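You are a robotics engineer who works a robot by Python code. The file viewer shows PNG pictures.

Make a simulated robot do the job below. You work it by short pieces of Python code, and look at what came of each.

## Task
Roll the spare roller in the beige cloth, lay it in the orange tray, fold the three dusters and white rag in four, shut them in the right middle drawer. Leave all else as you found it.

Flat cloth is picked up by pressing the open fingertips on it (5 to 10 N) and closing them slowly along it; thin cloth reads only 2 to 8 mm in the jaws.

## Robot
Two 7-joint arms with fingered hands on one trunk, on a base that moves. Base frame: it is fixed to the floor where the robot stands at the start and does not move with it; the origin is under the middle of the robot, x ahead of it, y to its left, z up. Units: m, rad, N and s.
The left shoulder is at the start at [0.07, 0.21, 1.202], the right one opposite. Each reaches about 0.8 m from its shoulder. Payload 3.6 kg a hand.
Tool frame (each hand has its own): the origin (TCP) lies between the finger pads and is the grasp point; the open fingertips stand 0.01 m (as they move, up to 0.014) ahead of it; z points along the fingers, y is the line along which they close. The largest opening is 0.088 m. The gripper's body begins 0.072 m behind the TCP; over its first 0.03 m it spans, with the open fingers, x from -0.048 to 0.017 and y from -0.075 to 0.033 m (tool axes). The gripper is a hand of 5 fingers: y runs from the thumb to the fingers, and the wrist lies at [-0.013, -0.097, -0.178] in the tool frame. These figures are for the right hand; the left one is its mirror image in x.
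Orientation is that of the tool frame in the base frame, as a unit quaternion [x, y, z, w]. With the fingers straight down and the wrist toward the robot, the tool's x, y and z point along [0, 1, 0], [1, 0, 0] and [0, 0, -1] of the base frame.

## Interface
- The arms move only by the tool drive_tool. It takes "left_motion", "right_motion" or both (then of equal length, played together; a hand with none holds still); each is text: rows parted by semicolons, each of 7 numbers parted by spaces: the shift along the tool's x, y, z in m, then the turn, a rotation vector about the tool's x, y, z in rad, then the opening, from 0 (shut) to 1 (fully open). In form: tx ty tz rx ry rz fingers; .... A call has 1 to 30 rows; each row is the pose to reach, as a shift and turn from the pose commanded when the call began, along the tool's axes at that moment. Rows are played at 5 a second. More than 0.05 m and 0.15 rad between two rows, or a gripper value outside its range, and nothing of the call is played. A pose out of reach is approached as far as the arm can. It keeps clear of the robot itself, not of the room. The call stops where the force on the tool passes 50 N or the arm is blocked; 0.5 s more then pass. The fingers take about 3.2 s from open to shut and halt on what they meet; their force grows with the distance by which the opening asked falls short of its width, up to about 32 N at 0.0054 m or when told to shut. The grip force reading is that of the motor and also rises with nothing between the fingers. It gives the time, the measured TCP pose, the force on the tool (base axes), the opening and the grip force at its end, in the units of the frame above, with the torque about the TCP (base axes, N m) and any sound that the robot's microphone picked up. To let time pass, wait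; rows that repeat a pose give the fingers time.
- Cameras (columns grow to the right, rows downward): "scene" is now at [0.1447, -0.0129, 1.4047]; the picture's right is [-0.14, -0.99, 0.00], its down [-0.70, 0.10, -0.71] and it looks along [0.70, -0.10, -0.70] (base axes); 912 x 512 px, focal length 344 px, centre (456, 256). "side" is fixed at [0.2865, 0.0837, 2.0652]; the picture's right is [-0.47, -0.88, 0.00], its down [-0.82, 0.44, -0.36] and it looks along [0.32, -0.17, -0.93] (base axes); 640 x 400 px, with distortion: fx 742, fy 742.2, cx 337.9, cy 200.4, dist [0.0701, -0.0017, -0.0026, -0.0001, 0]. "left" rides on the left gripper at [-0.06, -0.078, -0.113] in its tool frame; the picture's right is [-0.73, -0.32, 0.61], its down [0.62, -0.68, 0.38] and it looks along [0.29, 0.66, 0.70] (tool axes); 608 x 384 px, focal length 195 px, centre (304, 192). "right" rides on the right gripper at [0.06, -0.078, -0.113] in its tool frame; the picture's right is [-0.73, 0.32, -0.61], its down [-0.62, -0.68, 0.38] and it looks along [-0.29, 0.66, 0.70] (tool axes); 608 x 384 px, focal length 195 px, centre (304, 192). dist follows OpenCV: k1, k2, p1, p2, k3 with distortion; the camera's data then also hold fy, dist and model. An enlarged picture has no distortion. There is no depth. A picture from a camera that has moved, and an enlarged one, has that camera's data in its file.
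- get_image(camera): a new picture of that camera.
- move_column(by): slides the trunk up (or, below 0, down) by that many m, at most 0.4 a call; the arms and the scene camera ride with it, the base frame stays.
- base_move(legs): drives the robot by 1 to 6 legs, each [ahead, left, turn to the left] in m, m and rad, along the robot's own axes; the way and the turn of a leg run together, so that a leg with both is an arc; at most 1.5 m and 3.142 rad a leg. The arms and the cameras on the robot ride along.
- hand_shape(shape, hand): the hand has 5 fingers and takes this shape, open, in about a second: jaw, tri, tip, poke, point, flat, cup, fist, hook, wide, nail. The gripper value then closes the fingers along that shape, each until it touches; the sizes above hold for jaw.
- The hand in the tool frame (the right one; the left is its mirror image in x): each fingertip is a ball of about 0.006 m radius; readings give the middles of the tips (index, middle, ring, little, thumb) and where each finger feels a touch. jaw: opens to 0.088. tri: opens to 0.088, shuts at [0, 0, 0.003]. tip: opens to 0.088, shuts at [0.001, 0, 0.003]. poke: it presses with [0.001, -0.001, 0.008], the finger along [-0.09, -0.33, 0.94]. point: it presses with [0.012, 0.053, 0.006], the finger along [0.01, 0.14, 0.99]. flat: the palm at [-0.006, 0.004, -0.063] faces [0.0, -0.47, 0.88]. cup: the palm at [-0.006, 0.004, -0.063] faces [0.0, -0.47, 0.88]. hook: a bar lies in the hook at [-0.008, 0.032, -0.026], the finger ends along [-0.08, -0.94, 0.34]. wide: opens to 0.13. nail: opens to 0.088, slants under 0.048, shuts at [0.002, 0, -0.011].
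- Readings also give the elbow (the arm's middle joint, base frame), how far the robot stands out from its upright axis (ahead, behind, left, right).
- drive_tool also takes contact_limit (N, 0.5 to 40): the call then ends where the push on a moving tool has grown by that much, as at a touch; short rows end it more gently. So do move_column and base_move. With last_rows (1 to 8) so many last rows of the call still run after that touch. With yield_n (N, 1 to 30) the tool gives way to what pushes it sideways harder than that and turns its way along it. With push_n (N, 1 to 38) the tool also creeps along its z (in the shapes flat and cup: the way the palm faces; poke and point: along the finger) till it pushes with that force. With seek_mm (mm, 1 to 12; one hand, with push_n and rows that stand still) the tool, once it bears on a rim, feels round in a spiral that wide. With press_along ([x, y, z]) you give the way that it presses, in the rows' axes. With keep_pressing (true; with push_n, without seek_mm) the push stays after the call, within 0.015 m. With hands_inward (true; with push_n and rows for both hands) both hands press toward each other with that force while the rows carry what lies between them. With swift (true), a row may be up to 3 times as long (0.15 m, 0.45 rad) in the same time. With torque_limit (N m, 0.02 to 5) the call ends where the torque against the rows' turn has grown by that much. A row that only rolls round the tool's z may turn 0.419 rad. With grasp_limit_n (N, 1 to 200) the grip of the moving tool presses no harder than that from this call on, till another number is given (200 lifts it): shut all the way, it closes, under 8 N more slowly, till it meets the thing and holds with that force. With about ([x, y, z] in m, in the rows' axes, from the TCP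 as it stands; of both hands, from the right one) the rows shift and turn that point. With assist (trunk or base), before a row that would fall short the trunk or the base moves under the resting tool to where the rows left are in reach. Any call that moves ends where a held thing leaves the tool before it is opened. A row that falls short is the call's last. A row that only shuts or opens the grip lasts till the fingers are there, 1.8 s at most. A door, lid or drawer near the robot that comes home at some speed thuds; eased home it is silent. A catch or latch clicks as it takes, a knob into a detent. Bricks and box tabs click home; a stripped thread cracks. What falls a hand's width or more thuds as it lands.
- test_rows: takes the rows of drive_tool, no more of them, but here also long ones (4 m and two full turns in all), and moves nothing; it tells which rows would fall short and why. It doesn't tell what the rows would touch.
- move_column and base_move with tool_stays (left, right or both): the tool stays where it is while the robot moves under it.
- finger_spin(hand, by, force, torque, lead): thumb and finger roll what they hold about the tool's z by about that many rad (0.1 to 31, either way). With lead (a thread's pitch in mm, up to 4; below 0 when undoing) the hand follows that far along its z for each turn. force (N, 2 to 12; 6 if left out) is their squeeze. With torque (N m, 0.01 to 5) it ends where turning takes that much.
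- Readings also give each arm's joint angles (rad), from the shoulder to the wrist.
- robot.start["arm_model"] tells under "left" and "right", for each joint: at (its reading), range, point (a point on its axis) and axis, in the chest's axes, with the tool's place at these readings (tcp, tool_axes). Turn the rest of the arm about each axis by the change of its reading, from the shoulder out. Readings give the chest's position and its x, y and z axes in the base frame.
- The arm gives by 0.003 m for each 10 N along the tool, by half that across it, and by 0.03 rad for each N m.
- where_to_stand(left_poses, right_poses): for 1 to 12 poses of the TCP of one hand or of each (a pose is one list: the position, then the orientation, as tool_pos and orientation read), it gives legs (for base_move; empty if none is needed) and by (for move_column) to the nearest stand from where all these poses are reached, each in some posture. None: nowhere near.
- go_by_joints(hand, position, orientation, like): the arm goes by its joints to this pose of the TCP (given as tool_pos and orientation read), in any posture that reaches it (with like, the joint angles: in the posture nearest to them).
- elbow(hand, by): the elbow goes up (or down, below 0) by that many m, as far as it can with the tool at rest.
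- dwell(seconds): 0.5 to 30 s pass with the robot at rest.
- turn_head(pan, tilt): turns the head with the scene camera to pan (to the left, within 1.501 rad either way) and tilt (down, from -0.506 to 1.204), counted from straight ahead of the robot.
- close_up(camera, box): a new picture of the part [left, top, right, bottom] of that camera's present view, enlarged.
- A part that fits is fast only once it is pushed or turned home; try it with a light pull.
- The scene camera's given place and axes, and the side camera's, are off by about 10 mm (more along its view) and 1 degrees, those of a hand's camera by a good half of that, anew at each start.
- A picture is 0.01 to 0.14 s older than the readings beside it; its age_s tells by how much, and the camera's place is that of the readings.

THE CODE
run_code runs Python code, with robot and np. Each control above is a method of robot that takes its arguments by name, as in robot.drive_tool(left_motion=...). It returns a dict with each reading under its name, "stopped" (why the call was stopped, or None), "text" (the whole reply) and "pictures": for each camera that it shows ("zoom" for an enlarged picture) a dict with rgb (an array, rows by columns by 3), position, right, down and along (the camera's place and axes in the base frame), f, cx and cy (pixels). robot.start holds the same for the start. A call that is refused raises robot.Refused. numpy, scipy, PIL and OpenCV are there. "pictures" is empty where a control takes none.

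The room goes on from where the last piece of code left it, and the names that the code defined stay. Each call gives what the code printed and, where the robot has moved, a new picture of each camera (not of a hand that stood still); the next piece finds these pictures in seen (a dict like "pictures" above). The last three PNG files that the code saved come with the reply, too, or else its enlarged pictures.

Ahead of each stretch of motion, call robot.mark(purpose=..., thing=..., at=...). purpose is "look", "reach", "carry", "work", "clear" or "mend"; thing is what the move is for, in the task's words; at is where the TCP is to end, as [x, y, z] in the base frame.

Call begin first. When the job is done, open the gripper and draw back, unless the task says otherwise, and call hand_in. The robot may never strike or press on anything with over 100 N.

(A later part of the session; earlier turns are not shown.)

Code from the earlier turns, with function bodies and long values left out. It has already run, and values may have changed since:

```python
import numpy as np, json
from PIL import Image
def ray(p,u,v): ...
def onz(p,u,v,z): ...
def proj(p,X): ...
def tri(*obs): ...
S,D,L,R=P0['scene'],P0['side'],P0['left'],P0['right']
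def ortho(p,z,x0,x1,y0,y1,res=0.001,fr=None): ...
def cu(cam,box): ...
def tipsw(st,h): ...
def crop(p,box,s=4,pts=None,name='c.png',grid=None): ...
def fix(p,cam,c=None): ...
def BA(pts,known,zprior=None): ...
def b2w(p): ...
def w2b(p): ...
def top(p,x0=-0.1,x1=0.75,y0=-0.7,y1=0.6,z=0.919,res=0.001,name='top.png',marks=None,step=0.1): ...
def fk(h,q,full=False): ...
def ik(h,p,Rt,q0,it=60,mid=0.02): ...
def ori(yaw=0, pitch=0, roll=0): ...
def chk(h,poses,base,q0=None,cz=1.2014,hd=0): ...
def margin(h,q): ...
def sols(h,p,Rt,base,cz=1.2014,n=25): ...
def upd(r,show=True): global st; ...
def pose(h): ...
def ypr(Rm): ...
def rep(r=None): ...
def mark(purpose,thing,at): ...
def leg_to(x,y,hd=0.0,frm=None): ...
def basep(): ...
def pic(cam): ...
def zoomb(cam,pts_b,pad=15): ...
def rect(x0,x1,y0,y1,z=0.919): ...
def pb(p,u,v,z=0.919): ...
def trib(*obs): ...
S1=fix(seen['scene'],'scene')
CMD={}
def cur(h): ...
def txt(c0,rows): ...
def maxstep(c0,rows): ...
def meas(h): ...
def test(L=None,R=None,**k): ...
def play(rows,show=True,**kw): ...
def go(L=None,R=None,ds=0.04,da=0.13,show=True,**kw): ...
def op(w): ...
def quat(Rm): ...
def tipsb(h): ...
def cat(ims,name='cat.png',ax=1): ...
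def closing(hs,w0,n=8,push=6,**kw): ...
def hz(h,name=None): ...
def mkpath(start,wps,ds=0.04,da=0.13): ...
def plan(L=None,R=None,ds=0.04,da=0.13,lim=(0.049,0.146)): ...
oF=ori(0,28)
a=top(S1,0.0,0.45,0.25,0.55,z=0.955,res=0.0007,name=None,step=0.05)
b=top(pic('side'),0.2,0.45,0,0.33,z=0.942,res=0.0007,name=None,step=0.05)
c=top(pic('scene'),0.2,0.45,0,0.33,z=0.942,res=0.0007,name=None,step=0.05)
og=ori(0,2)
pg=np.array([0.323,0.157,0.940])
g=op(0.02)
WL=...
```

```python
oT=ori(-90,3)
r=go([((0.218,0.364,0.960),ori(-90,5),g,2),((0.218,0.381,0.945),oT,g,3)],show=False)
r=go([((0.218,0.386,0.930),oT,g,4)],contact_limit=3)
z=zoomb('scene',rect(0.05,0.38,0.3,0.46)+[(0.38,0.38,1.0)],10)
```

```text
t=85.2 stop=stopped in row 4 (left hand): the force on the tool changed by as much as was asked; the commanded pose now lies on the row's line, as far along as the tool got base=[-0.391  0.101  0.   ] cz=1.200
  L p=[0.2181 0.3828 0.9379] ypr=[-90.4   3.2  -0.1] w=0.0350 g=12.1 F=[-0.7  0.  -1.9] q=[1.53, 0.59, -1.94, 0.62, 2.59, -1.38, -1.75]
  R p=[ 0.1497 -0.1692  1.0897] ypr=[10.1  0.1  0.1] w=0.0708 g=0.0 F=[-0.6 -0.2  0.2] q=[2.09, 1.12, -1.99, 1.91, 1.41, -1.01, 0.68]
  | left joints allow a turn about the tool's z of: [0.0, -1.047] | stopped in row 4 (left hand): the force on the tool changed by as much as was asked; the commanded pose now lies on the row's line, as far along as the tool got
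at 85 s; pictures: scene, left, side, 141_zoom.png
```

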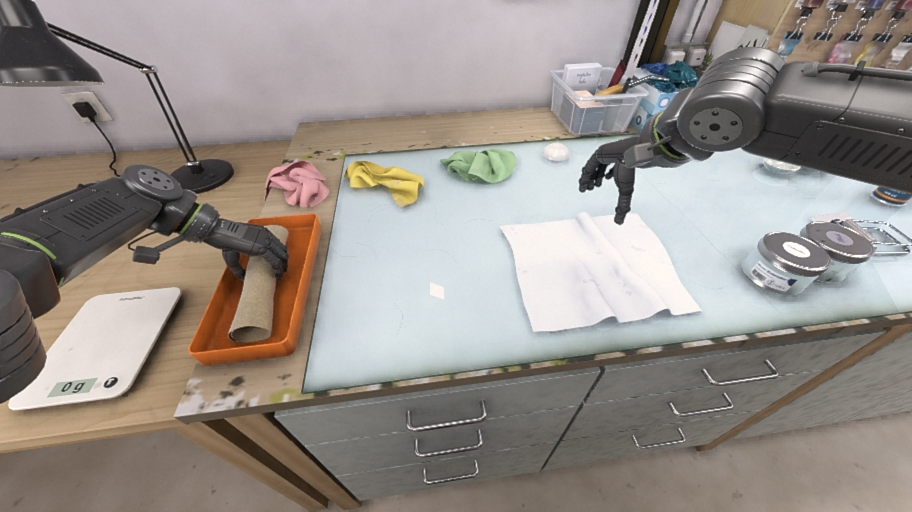

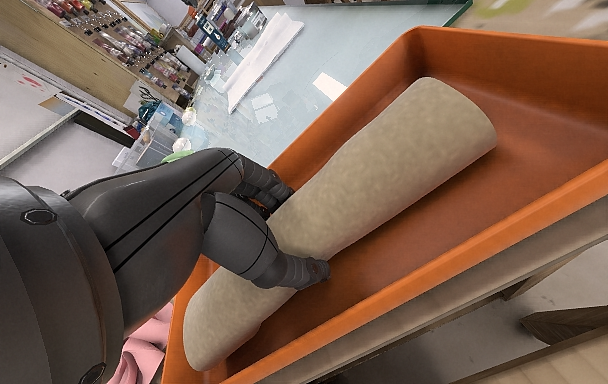

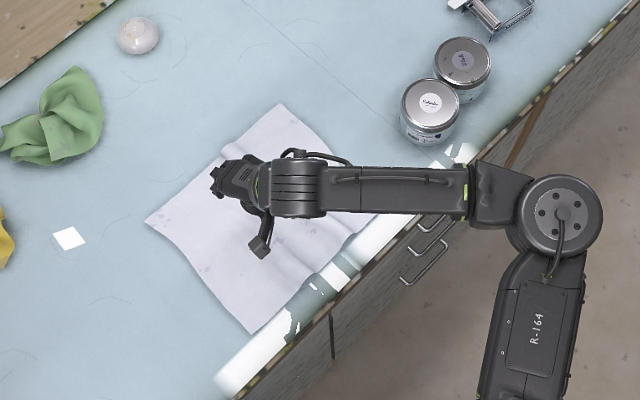

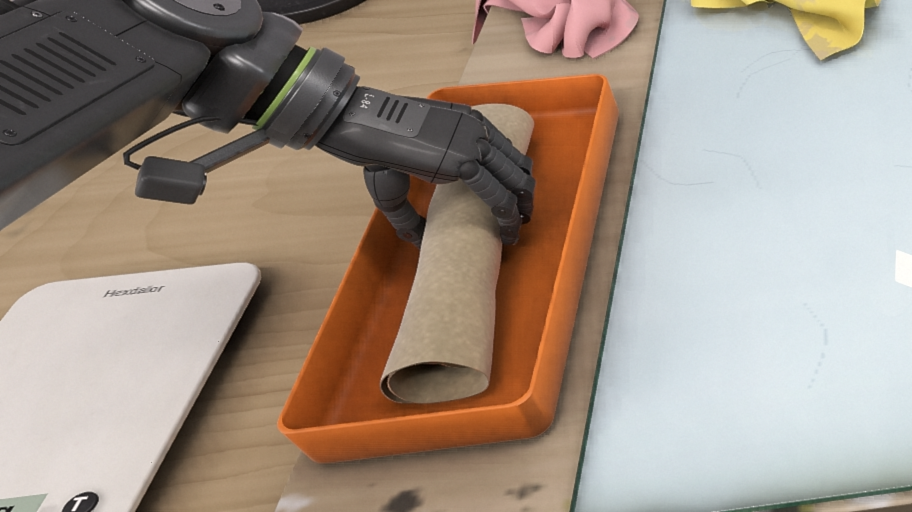

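```python
mark('clear','rolled beige cloth',(0.18,0.115,1.03))
pL,RL,_=meas('left'); pR,RR,_=meas('right')
g=op(0.064)
WL=[(pL,RL,g,1),(pL+[0,0,0.065],ori(-88,5),g,4),((0.20,0.27,1.04),ori(-45,4),op(0.07)),((0.181,0.115,1.02),ori(0,2),op(0.07))]
WR=[(pR,RR,op(0.07),1),(pR,RR,op(0.07),4),((0.165,-0.16,1.06),ori(5,1),op(0.07)),((0.178,-0.153,1.02),ori(0,2),op(0.07))]
test(WL,WR)
r=go(WL,WR,grasp_limit_n=200)
z=zoomb('left',rect(0.05,0.38,0.3,0.46),10) if False else None
```

```text
19 rows: every row is in reach
left fingertips at the last pose, as now bent (base frame): [[0.634, 0.313, 1.016], [0.628, 0.325, 1.016], [0.625, 0.34, 1.02], [0.617, 0.35, 1.03], [0.582, 0.298, 1.015]]
right fingertips at the last pose, as now bent (base frame): [[0.726, 0.07, 1.019], [0.731, 0.057, 1.019], [0.735, 0.043, 1.021], [0.737, 0.03, 1.034], [0.649, 0.041, 1.016]]
t=90.5 stop=None base=[-0.392  0.1   -0.   ] cz=1.200
  L p=[0.1817 0.1135 1.0192] ypr=[0.4 2.3 0.1] w=0.0706 g=0.0 F=[ 0.3 -0.1 -0.4] q=[2.0, 0.26, -2.14, 1.69, 1.19, -1.0, 1.62]
  R p=[ 0.1774 -0.1542  1.0206] ypr=[ 0.1  2.2 -0.1] w=0.0708 g=0.1 F=[-0.3  0.1  0.1] q=[1.94, 1.0, -2.05, 1.88, 1.1, -0.94, 1.08]
  | left joints allow a turn about the tool's z of: [2.094, -1.222] | right joints allow a turn about the tool's z of: [1.571, -1.745]
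at 91 s; pictures: scene, right, left, side
```

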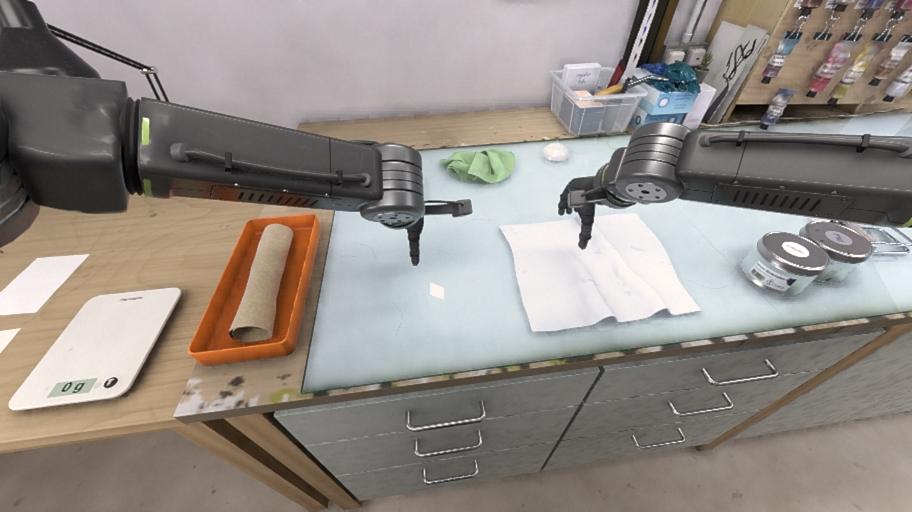

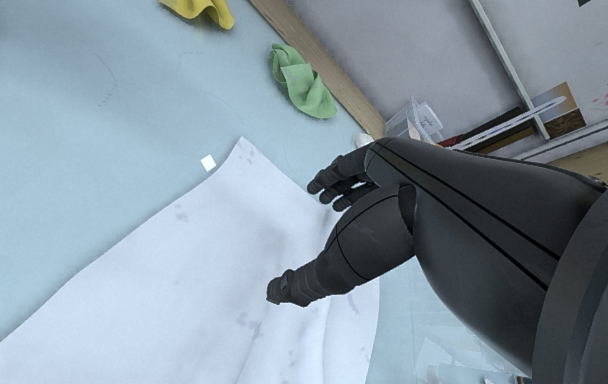

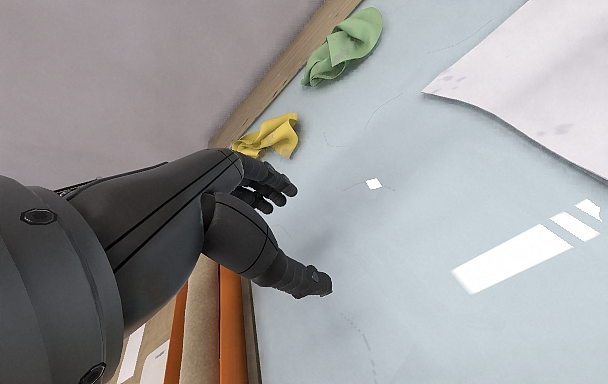

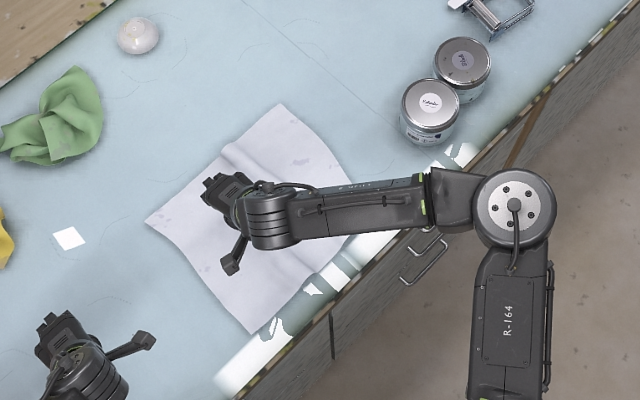

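```python
z=zoomb('scene',rect(0.05,0.38,0.3,0.46)+[(0.38,0.38,1.0)],10); Image.fromarray(z['rgb']).save('tray.png')
mark('reach','white rag',(0.178,-0.353,0.93))
r=upd(robot.base_move(legs=[[0.0,-0.2,0.0]]))
mk=np.r_[tipsb('left'),tipsb('right')]
a=top(pic('side'),0,0.4,-0.45,0.0,z=0.921,res=0.0007,name=None,marks=mk,step=0.05)
b=top(pic('scene'),0,0.4,-0.45,0.0,z=0.921,res=0.0007,name=None,marks=mk,step=0.05)
cat([a,b])
```

```text
t=92.9 stop=None base=[-0.391 -0.098  0.002] cz=1.200
  L p=[ 0.1816 -0.0828  1.0197] ypr=[0.6 2.3 0.1] w=0.0706 g=0.0 F=[-0.3 -0.1 -0.9] q=[2.01, 0.26, -2.14, 1.69, 1.19, -1.0, 1.62]
  R p=[ 0.1782 -0.3507  1.0201] ypr=[ 0.2  2.2 -0.1] w=0.0708 g=0.1 F=[-0.2 -0.   0.1] q=[1.93, 1.0, -2.05, 1.88, 1.1, -0.94, 1.08]
at 93 s; pictures: scene, right, left, side, tray.png, cat.png
```

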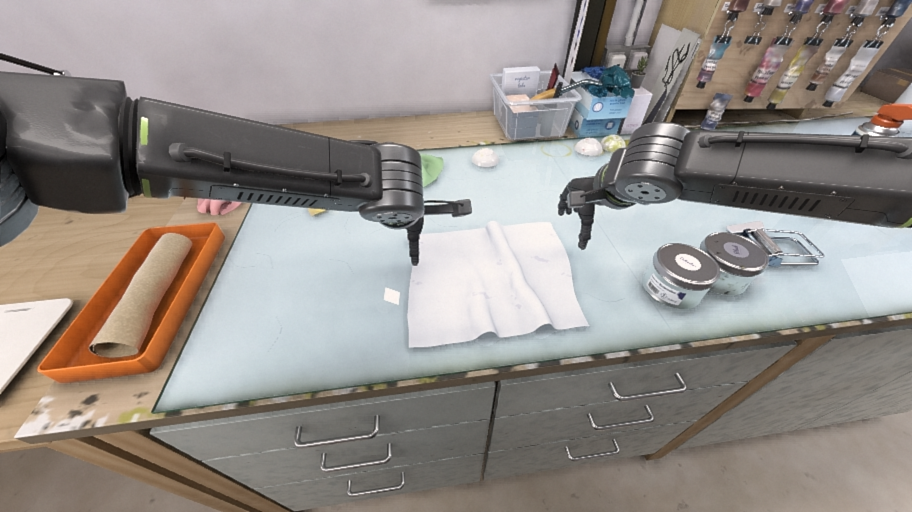

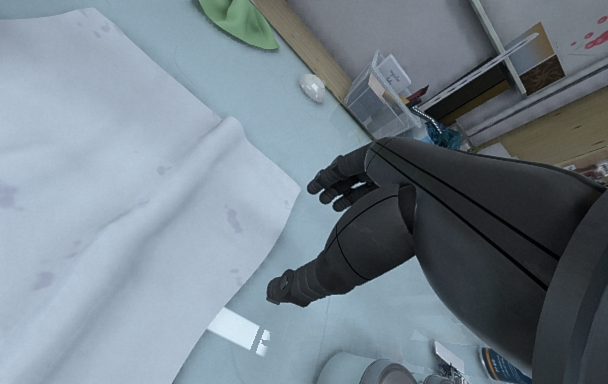

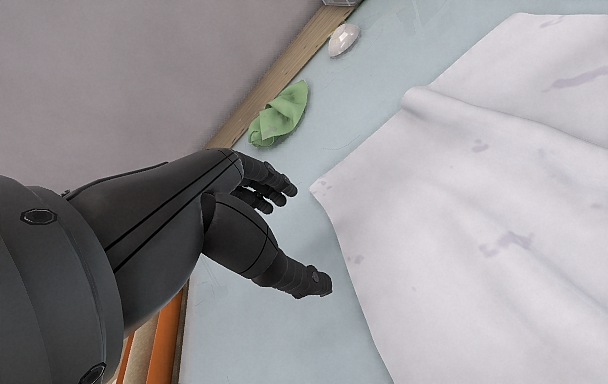

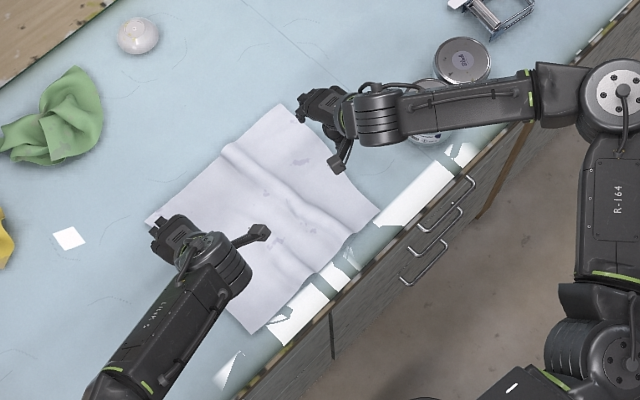

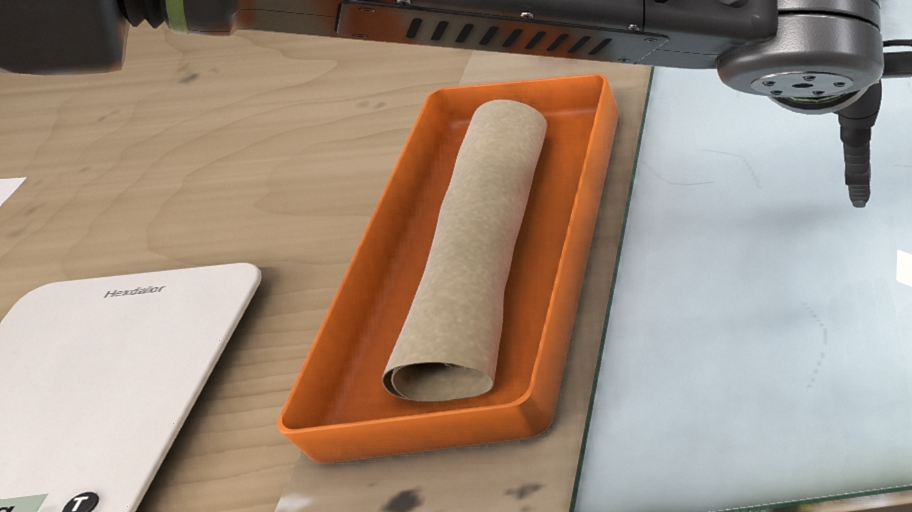

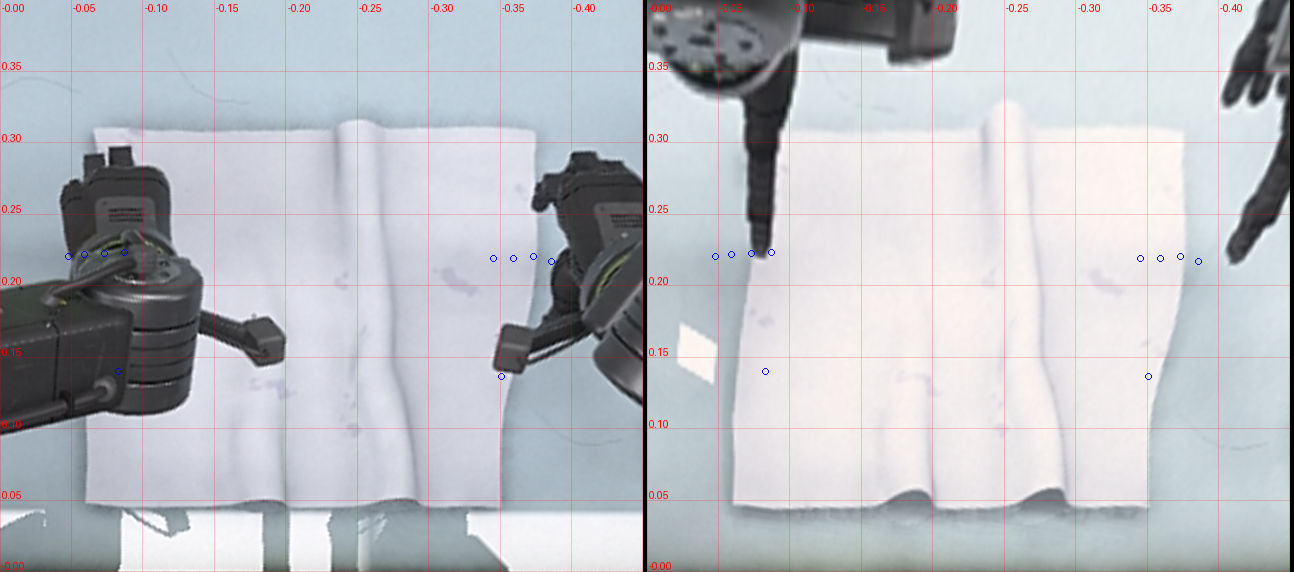

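```python
def pinch(T,w=0.07,zc=0.932,push=7,via=None,**kw):
    """T: {hand:(xy,R)}; goes down from above, presses, shuts"""
    W={h:([] if via is None or h not in via else list(via[h]))+[(np.r_[p[:2],zc+0.03],Rm,op(w)),(np.r_[p[:2],zc+0.004],Rm,op(w),2)] for h,(p,Rm) in T.items()}
    r=go(W.get('left'),W.get('right'),show=False)
    if r['stopped']: rep(r); return r
    rows={h:[(np.r_[p[:2],zc],Rm,op(w))]*4+[(np.r_[p[:2],zc],Rm,0)]*3 for h,(p,Rm) in T.items()}
    return play(rows,push_n=push,**kw)
mark('reach','white rag',(0.177,-0.345,0.93))
r=pinch({'left':((0.180,-0.092),ori(0,2)),'right':((0.177,-0.345),ori(0,2))})
cat([hz('left'),hz('right')])
```

```text
t=100.4 stop=None base=[-0.393 -0.098  0.002] cz=1.200
  L p=[ 0.1793 -0.0915  0.9312] ypr=[-0.   2.   0.3] w=0.0000 g=31.9 F=[0.5 0.  6.4] q=[1.78, 0.22, -2.15, 1.63, 0.97, -1.0, 1.73]
  R p=[ 0.1771 -0.3449  0.9307] ypr=[-0.3  1.7 -0. ] w=0.0000 g=32.0 F=[-0.4 -0.8  6.7] q=[1.72, 0.95, -2.06, 1.83, 0.86, -0.84, 1.25]
  | left_mean force: [0.01, -0.3, 7.06] | right_mean force: [-0.64, -0.56, 7.0] | left joints allow a turn about the tool's z of: [0.698, -1.222] | right joints allow a turn about the tool's z of: [1.745, -0.524]
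at 100 s; pictures: scene, right, left, side, cat.png
```

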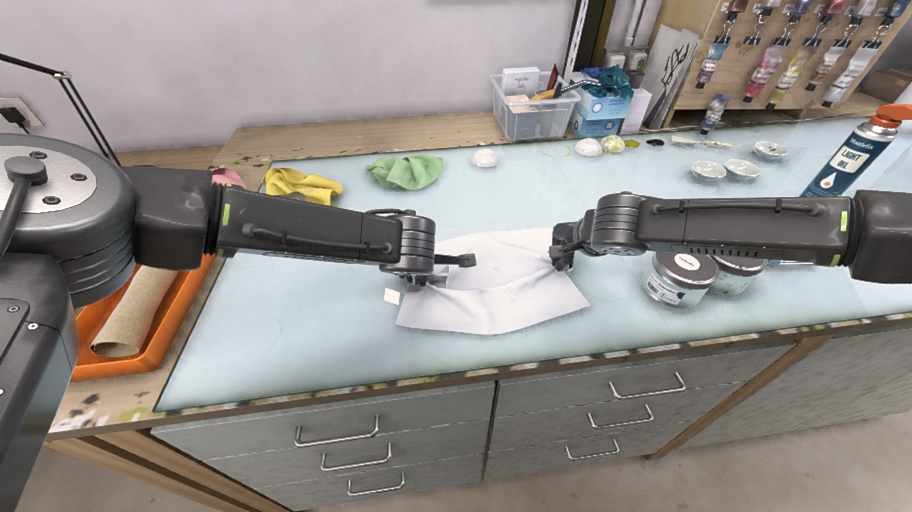

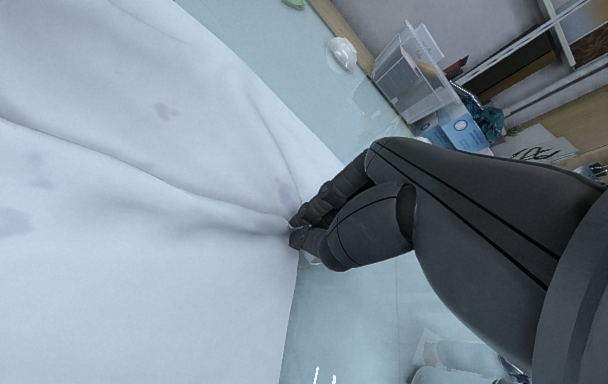

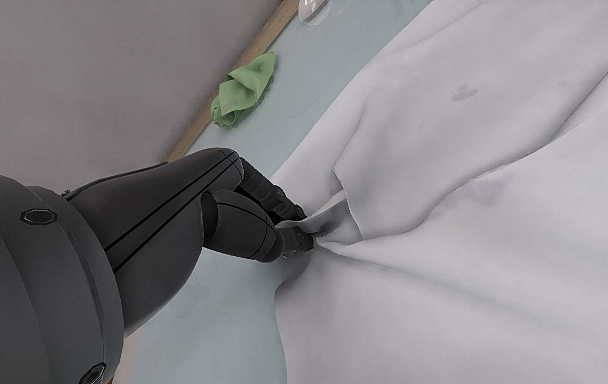

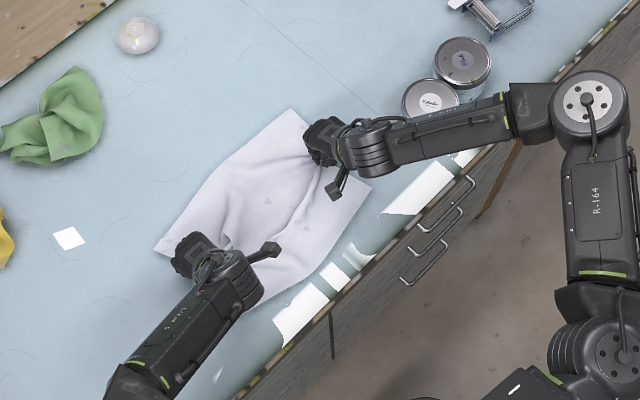

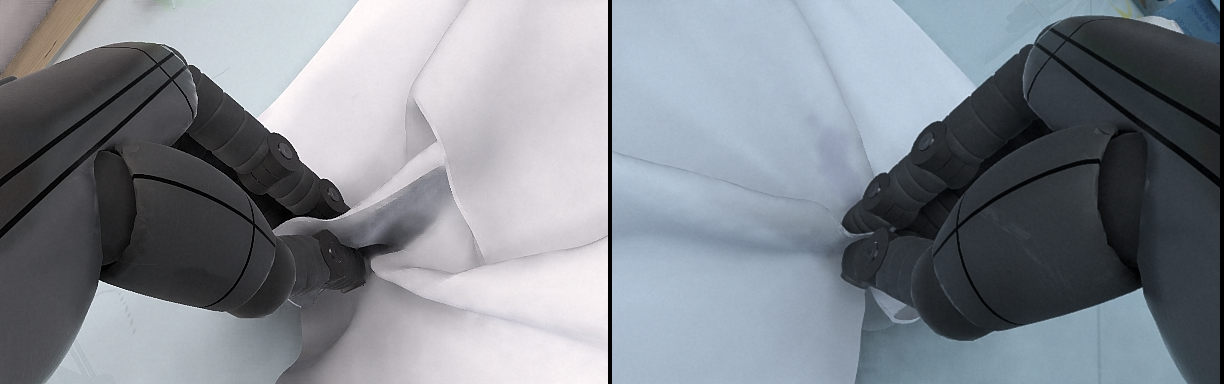

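```python
mark('work','white rag',(0.19,-0.345,1.055))
WL=[((0.180,-0.086,0.97),ori(0,2),0,3),((0.19,-0.075,1.055),ori(0,2),0,5)]
WR=[((0.177,-0.348,0.97),ori(0,2),0,3),((0.19,-0.345,1.055),ori(0,2),0,5)]
r=go(WL,WR)
z=zoomb('scene',rect(0.1,0.25,-0.4,-0.02)+rect(0.19,0.19,-0.4,-0.02,1.07),10)
```

```text
t=102.6 stop=None base=[-0.391 -0.098  0.002] cz=1.199
  L p=[ 0.1903 -0.0746  1.052 ] ypr=[-0.   1.9 -0.2] w=0.0000 g=32.2 F=[-0.2 -0.6 -0.4] q=[2.0, 0.32, -2.03, 1.66, 1.24, -1.07, 1.48]
  R p=[ 0.1902 -0.345   1.0521] ypr=[0.2 2.  0. ] w=0.0000 g=32.0 F=[-0.7 -0.1 -0.2] q=[1.96, 0.97, -1.98, 1.83, 1.19, -1.0, 1.0]
  | left joints allow a turn about the tool's z of: [1.92, -1.222] | right joints allow a turn about the tool's z of: [1.396, -1.745]
at 103 s; pictures: scene, right, left, side, 159_zoom.png
```

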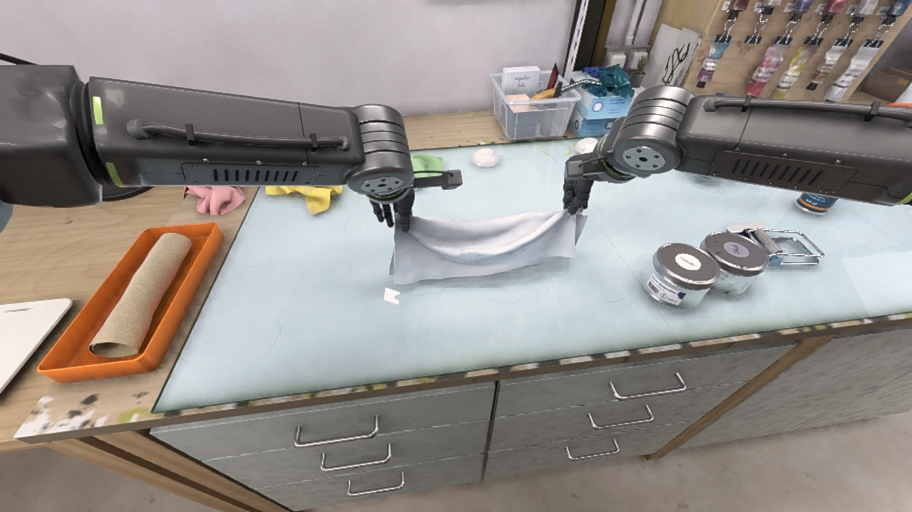

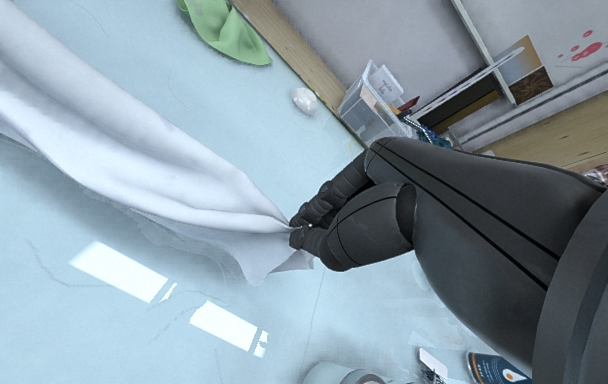

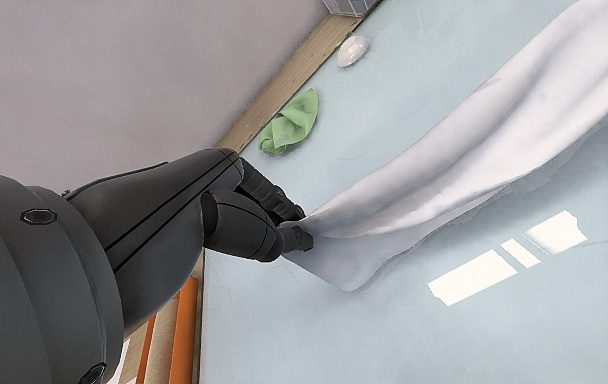

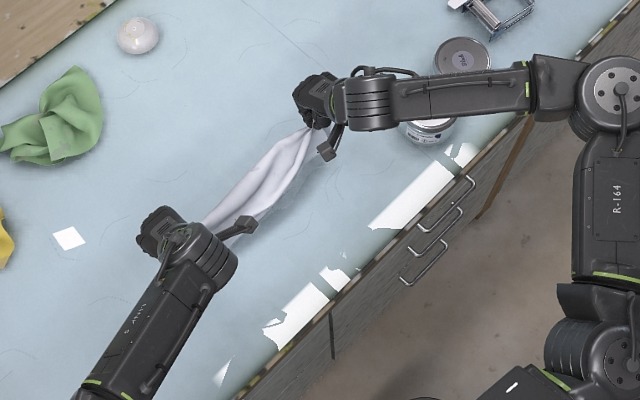

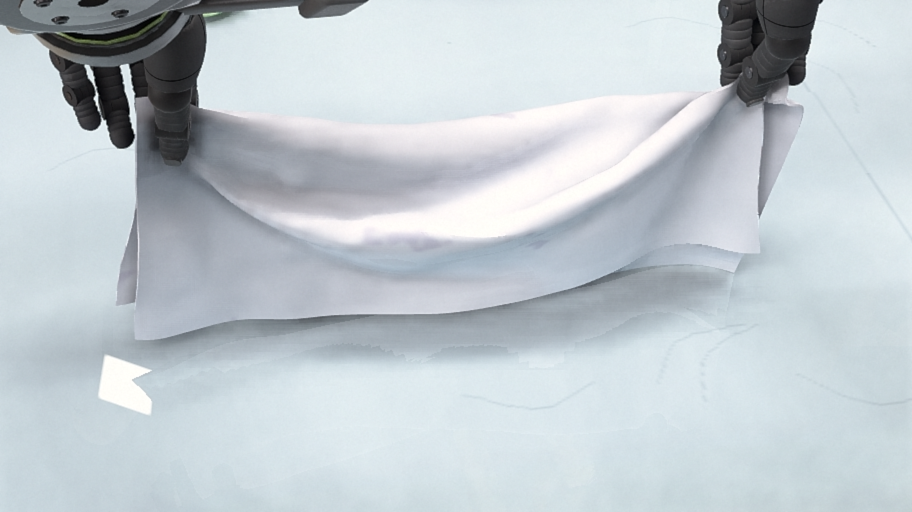

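```python
r=go([((0.19,-0.066,1.058),ori(0,2),0,3)],[((0.19,-0.350,1.058),ori(0,2),0,3)])
z=zoomb('scene',rect(0.1,0.25,-0.4,-0.02)+rect(0.19,0.19,-0.4,-0.02,1.07),10)
```

```text
t=105.1 stop=None base=[-0.391 -0.098  0.002] cz=1.199
  L p=[ 0.1903 -0.0667  1.0577] ypr=[-0.   1.9 -0.2] w=0.0000 g=32.1 F=[ 0.  -0.5 -0.8] q=[2.01, 0.35, -2.03, 1.68, 1.25, -1.07, 1.47]
  R p=[ 0.19   -0.3498  1.0578] ypr=[-0.3  1.9 -0. ] w=0.0000 g=32.3 F=[ 0.1  0.5 -0.1] q=[1.96, 0.98, -1.97, 1.82, 1.2, -1.01, 0.99]
  | left joints allow a turn about the tool's z of: [1.92, -1.222] | right joints allow a turn about the tool's z of: [1.396, -1.745]
at 105 s; pictures: scene, right, left, side, 163_zoom.png
```

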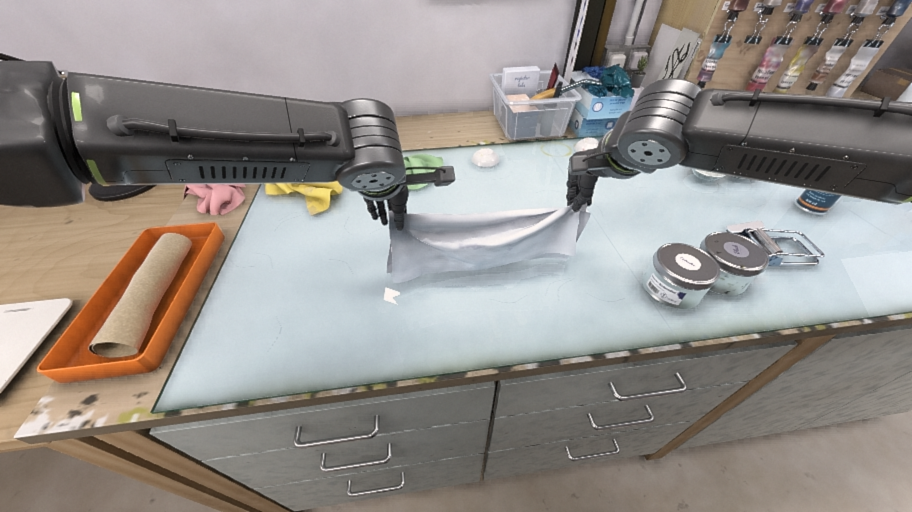

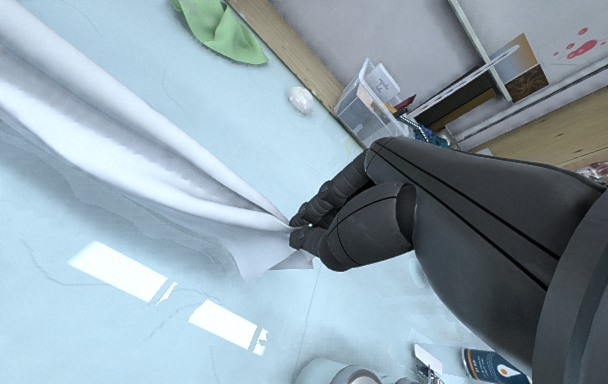

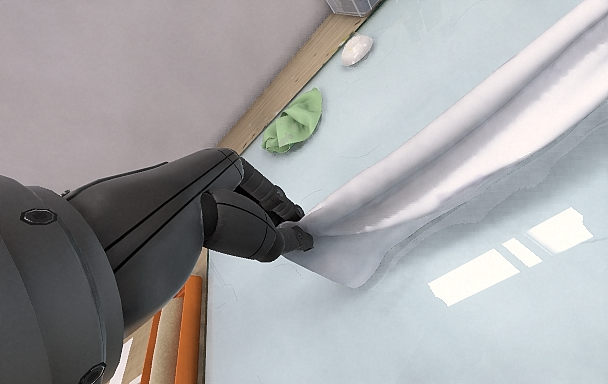

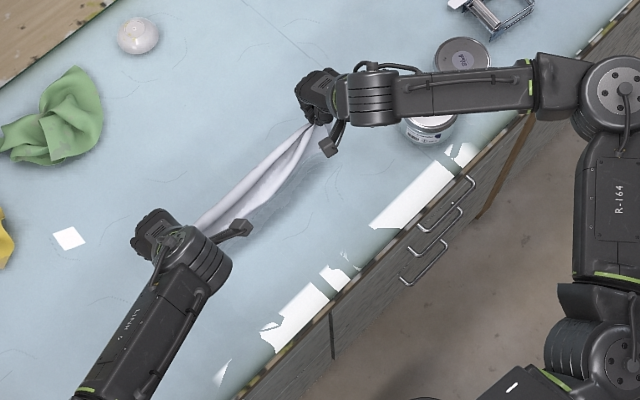

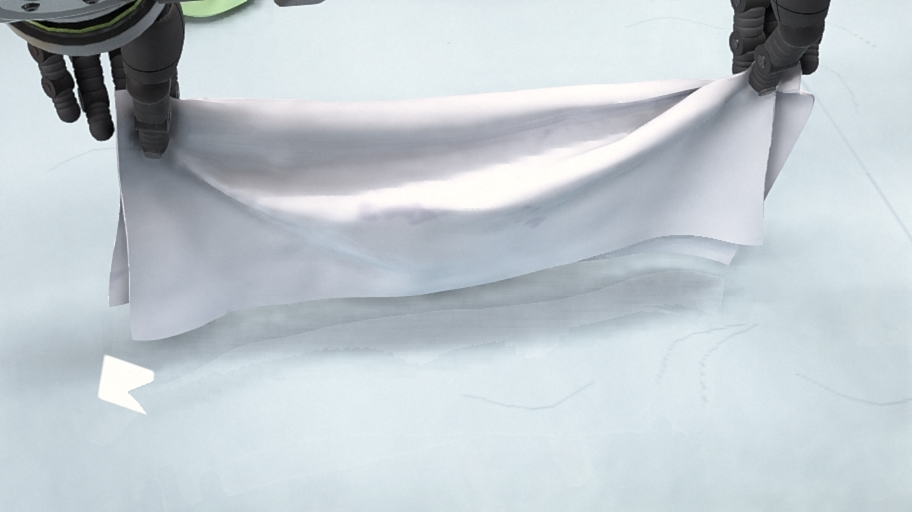

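```python
Lp,Rp_=pic('left'),pic('right')
print('near-left',trib((z,135,340),(Lp,360,290)))
print('near-right',trib((z,762,245),(Rp_,248,283)))
print('far-right',trib((z,731,264),(Rp_,314,269)))
cat([fix(cu('left',[250,170,430,310]),'left'),fix(cu('right',[190,170,370,310]),'right')])
```

```text
near-left (array([ 0.1645, -0.0435,  0.9392]), [0.0018, 0.0018])
near-right (array([ 0.1692, -0.367 ,  0.9563]), [0.0013, 0.0013])
far-right (array([ 0.204 , -0.3984,  0.9449]), [0.0413, 0.0413])
at 106 s; pictures: cat.png
```

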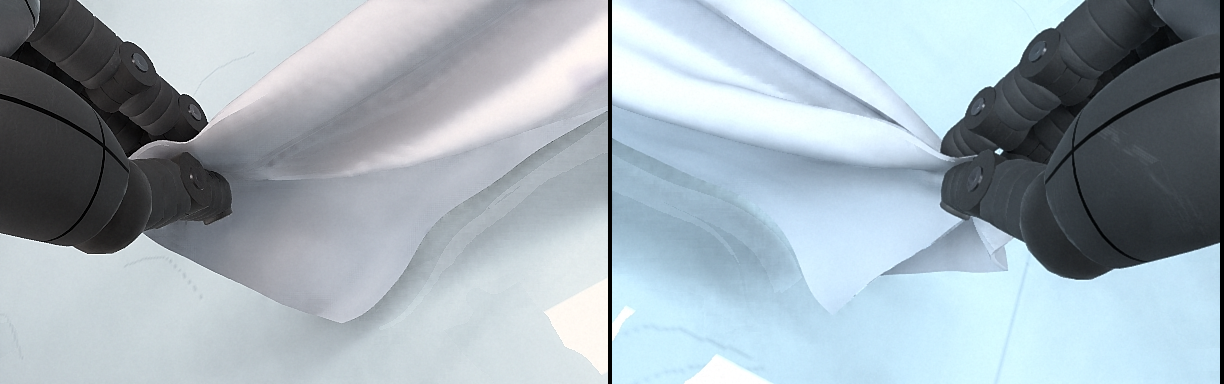

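```python
def sym(yc,hw,x,z,pitch,yaw=0,g=0,n=None):
    t=() if n is None else (n,)
    return (np.array([x,yc+hw,z]),ori(-yaw,pitch),g)+t,(np.array([x,yc-hw,z]),ori(yaw,pitch),g)+t
hw=0.1415; yc=-0.11
W=[sym(-0.13,hw,0.275,1.062,8,n=5),sym(yc,hw,0.262,1.035,14,n=3),sym(yc,hw,0.20,0.985,25,n=5),sym(yc,hw,0.135,0.950,35,n=5),sym(yc,hw,0.115,0.945,37,n=3)]
WL,WR=[w[0] for w in W],[w[1] for w in W]
test(WL,WR)
```

```text
21 rows: every row is in reach
left fingertips at the last pose, as now bent (base frame): [[0.579, 0.208, 0.943], [0.574, 0.221, 0.942], [0.566, 0.235, 0.944], [0.558, 0.245, 0.953], [0.569, 0.211, 0.937]]
right fingertips at the last pose, as now bent (base frame): [[0.659, -0.052, 0.943], [0.662, -0.067, 0.941], [0.665, -0.08, 0.944], [0.685, -0.088, 0.97], [0.653, -0.059, 0.939]]
at 106 s; pictures: scene, side
```

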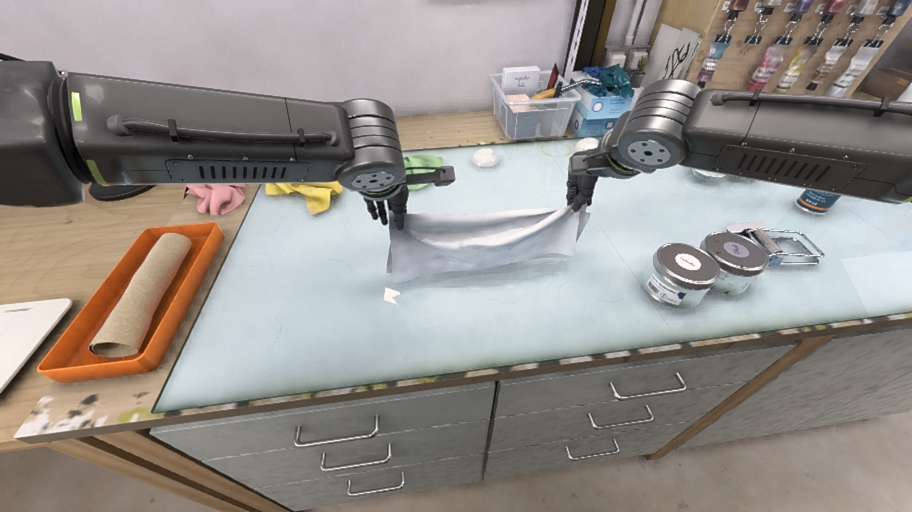

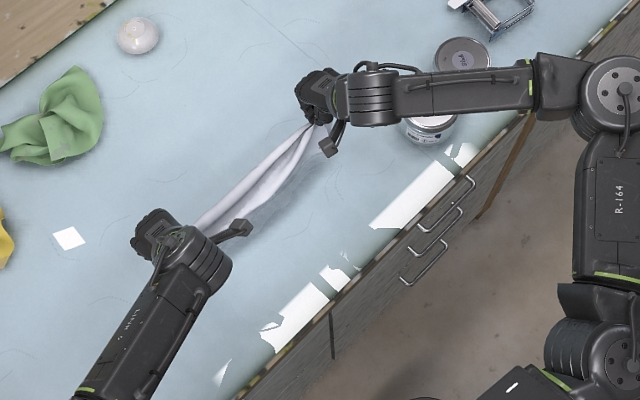

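```python
mark('work','white rag',(0.115,-0.252,0.945))
r=go(WL,WR)
z=zoomb('scene',rect(0.06,0.3,-0.32,0.1),10)
```

```text
t=111.0 stop=None base=[-0.392 -0.097  0.002] cz=1.200
  L p=[0.1156 0.032  0.945 ] ypr=[-0.  37.1  0.3] w=0.0000 g=31.9 F=[ 0.5 -0.6 -0.2] q=[1.08, 0.85, -1.68, 2.24, -0.3, -1.42, 1.69]
  R p=[ 0.1155 -0.2508  0.9456] ypr=[ 0.1 37.3  0. ] w=0.0000 g=31.6 F=[0.1 0.5 2. ] q=[1.37, 0.89, -2.01, 2.26, -0.28, -1.4, 1.9]
  | left joints allow a turn about the tool's z of: [1.571, 0.0] | right joints allow a turn about the tool's z of: [0.0, -1.396]
at 111 s; pictures: scene, right, left, side, 173_zoom.png
```

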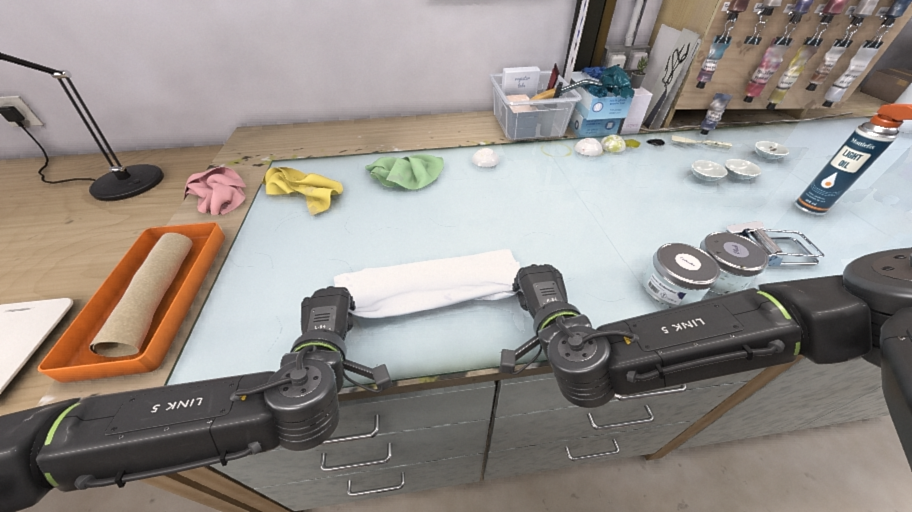

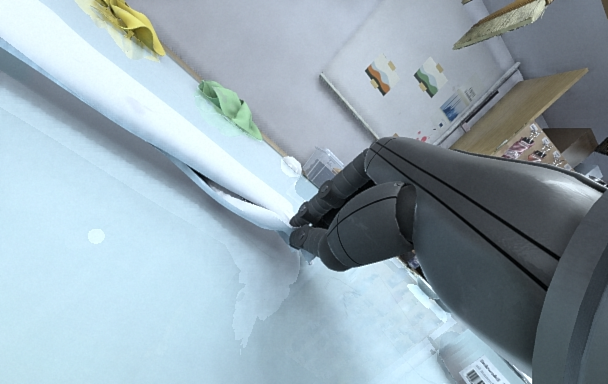

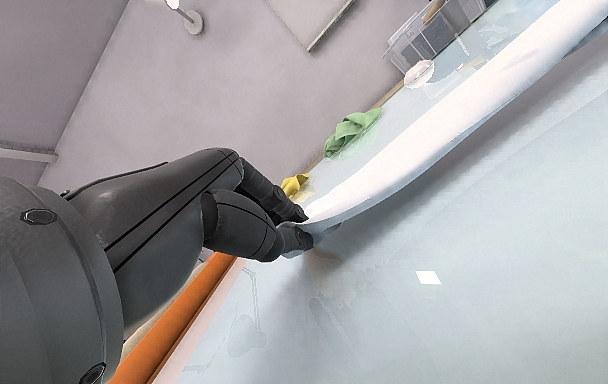

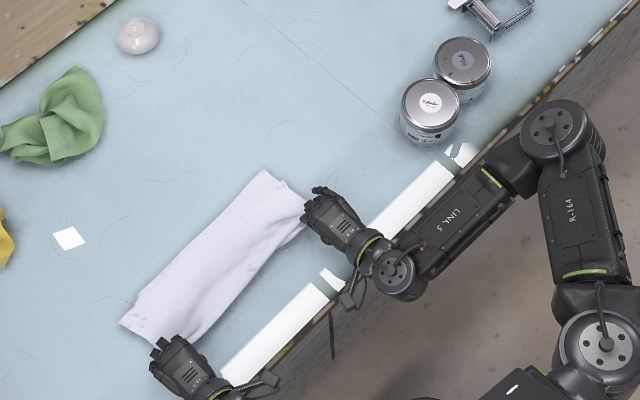

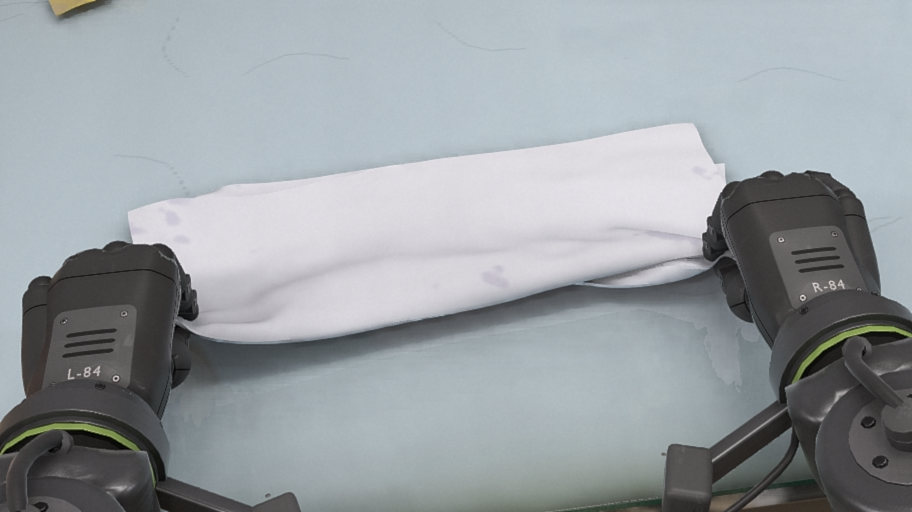

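```python
mark('clear','white rag',(0.11,-0.34,1.04))
g=op(0.022)
W=[sym(yc,hw,0.115,0.946,37,0,g,1),sym(yc,hw+0.022,0.103,0.947,35,3,g,2),sym(yc,hw+0.052,0.092,0.955,30,8,op(0.03),2),sym(yc,hw+0.06,0.11,1.03,10,25,op(0.06),5)]
WL,WR=[w[0] for w in W],[w[1] for w in W]
r=go(WL,WR)
z=zoomb('scene',rect(0.05,0.28,-0.32,0.1),10)
a=top(zoomb('side',rect(0.05,0.28,-0.32,0.1),10),0.03,0.28,-0.32,0.1,z=0.923,res=0.0005,name='t1.png',step=0.05)
a=top(z,0.03,0.28,-0.32,0.1,z=0.923,res=0.0005,name='t2.png',step=0.05)
```

```text
t=113.5 stop=None base=[-0.393 -0.097  0.002] cz=1.199
  L p=[0.1094 0.0911 1.0303] ypr=[-25.2  10.4  -0.1] w=0.0599 g=0.0 F=[-0.3 -0.1 -0.2] q=[1.56, 1.18, -1.6, 2.19, 1.01, -0.87, 0.77]
  R p=[ 0.1095 -0.312   1.0299] ypr=[24.8  9.8 -0. ] w=0.0599 g=0.1 F=[-0.5  0.4  0.5] q=[1.97, 1.22, -2.06, 2.17, 1.08, -0.72, 0.77]
  | left joints allow a turn about the tool's z of: [2.269, -2.618] | right joints allow a turn about the tool's z of: [2.443, -2.269]
at 114 s; pictures: scene, right, left, side, t1.png, t2.png
```

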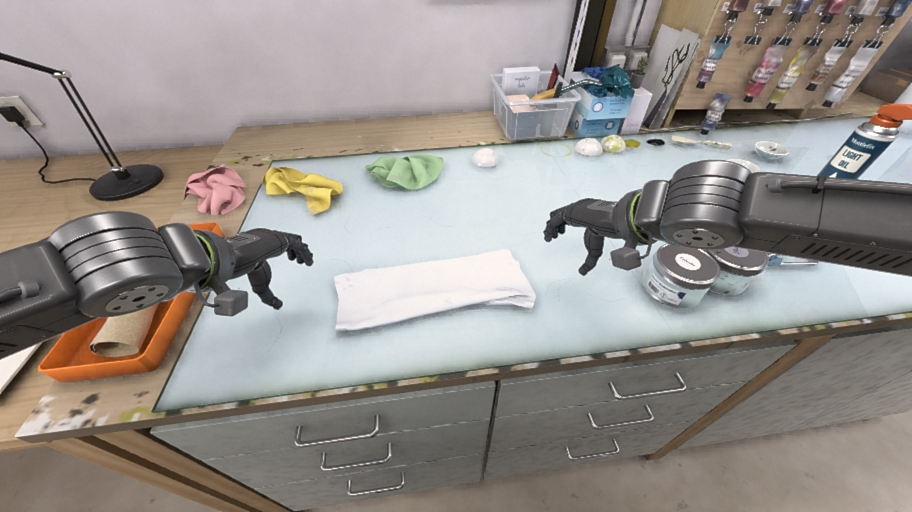

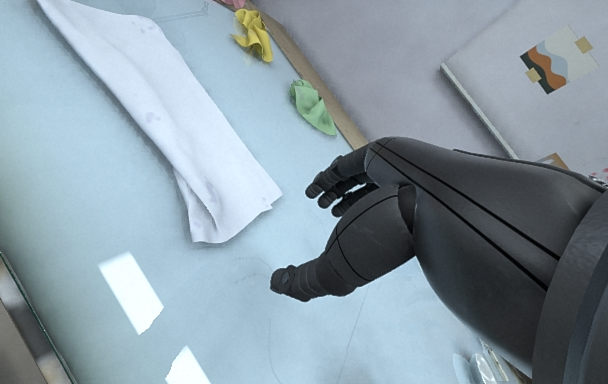

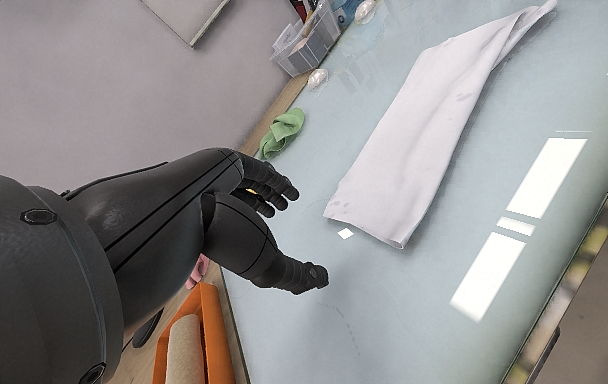

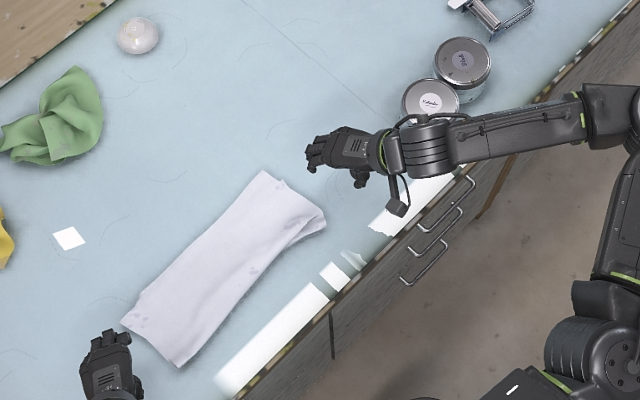

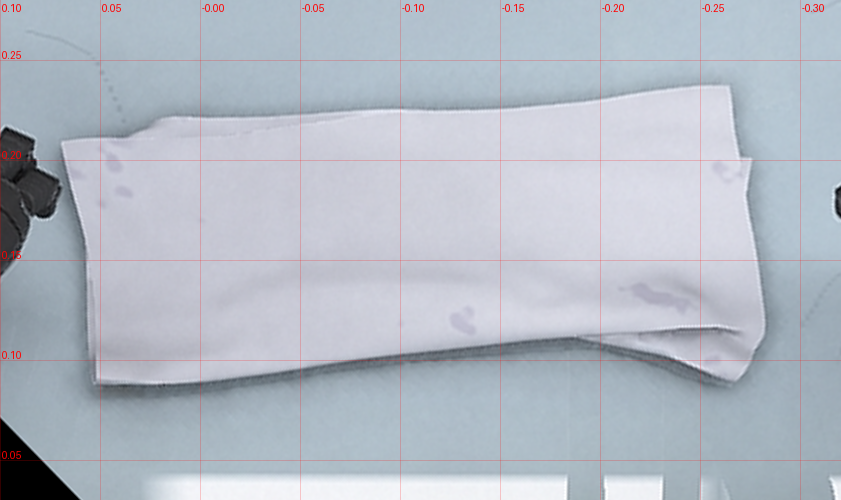

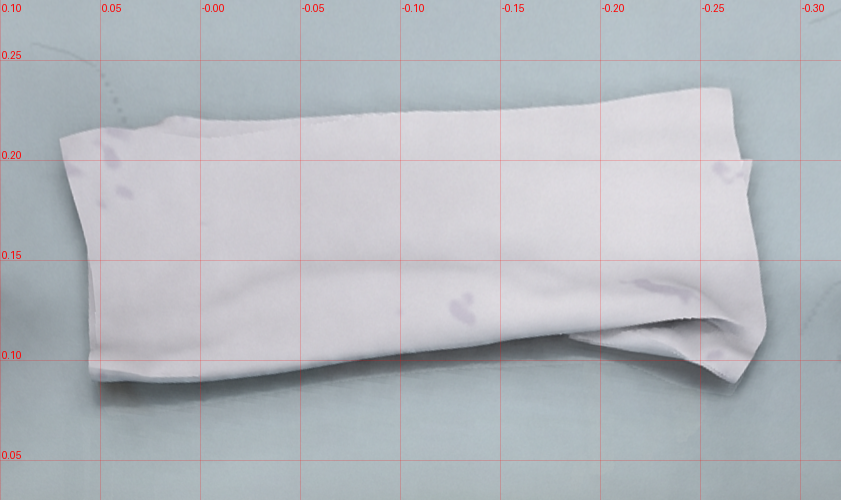

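```python
a=zoomb('left',rect(0.08,0.24,-0.01,0.08),6); b=zoomb('right',rect(0.08,0.24,-0.29,-0.18),6)
cat([a,b])
a=zoomb('scene',rect(0.17,0.24,-0.03,0.08),3); Image.fromarray(a['rgb']).save('a.png')
```

```text
at 114 s; pictures: cat.png, a.png
```

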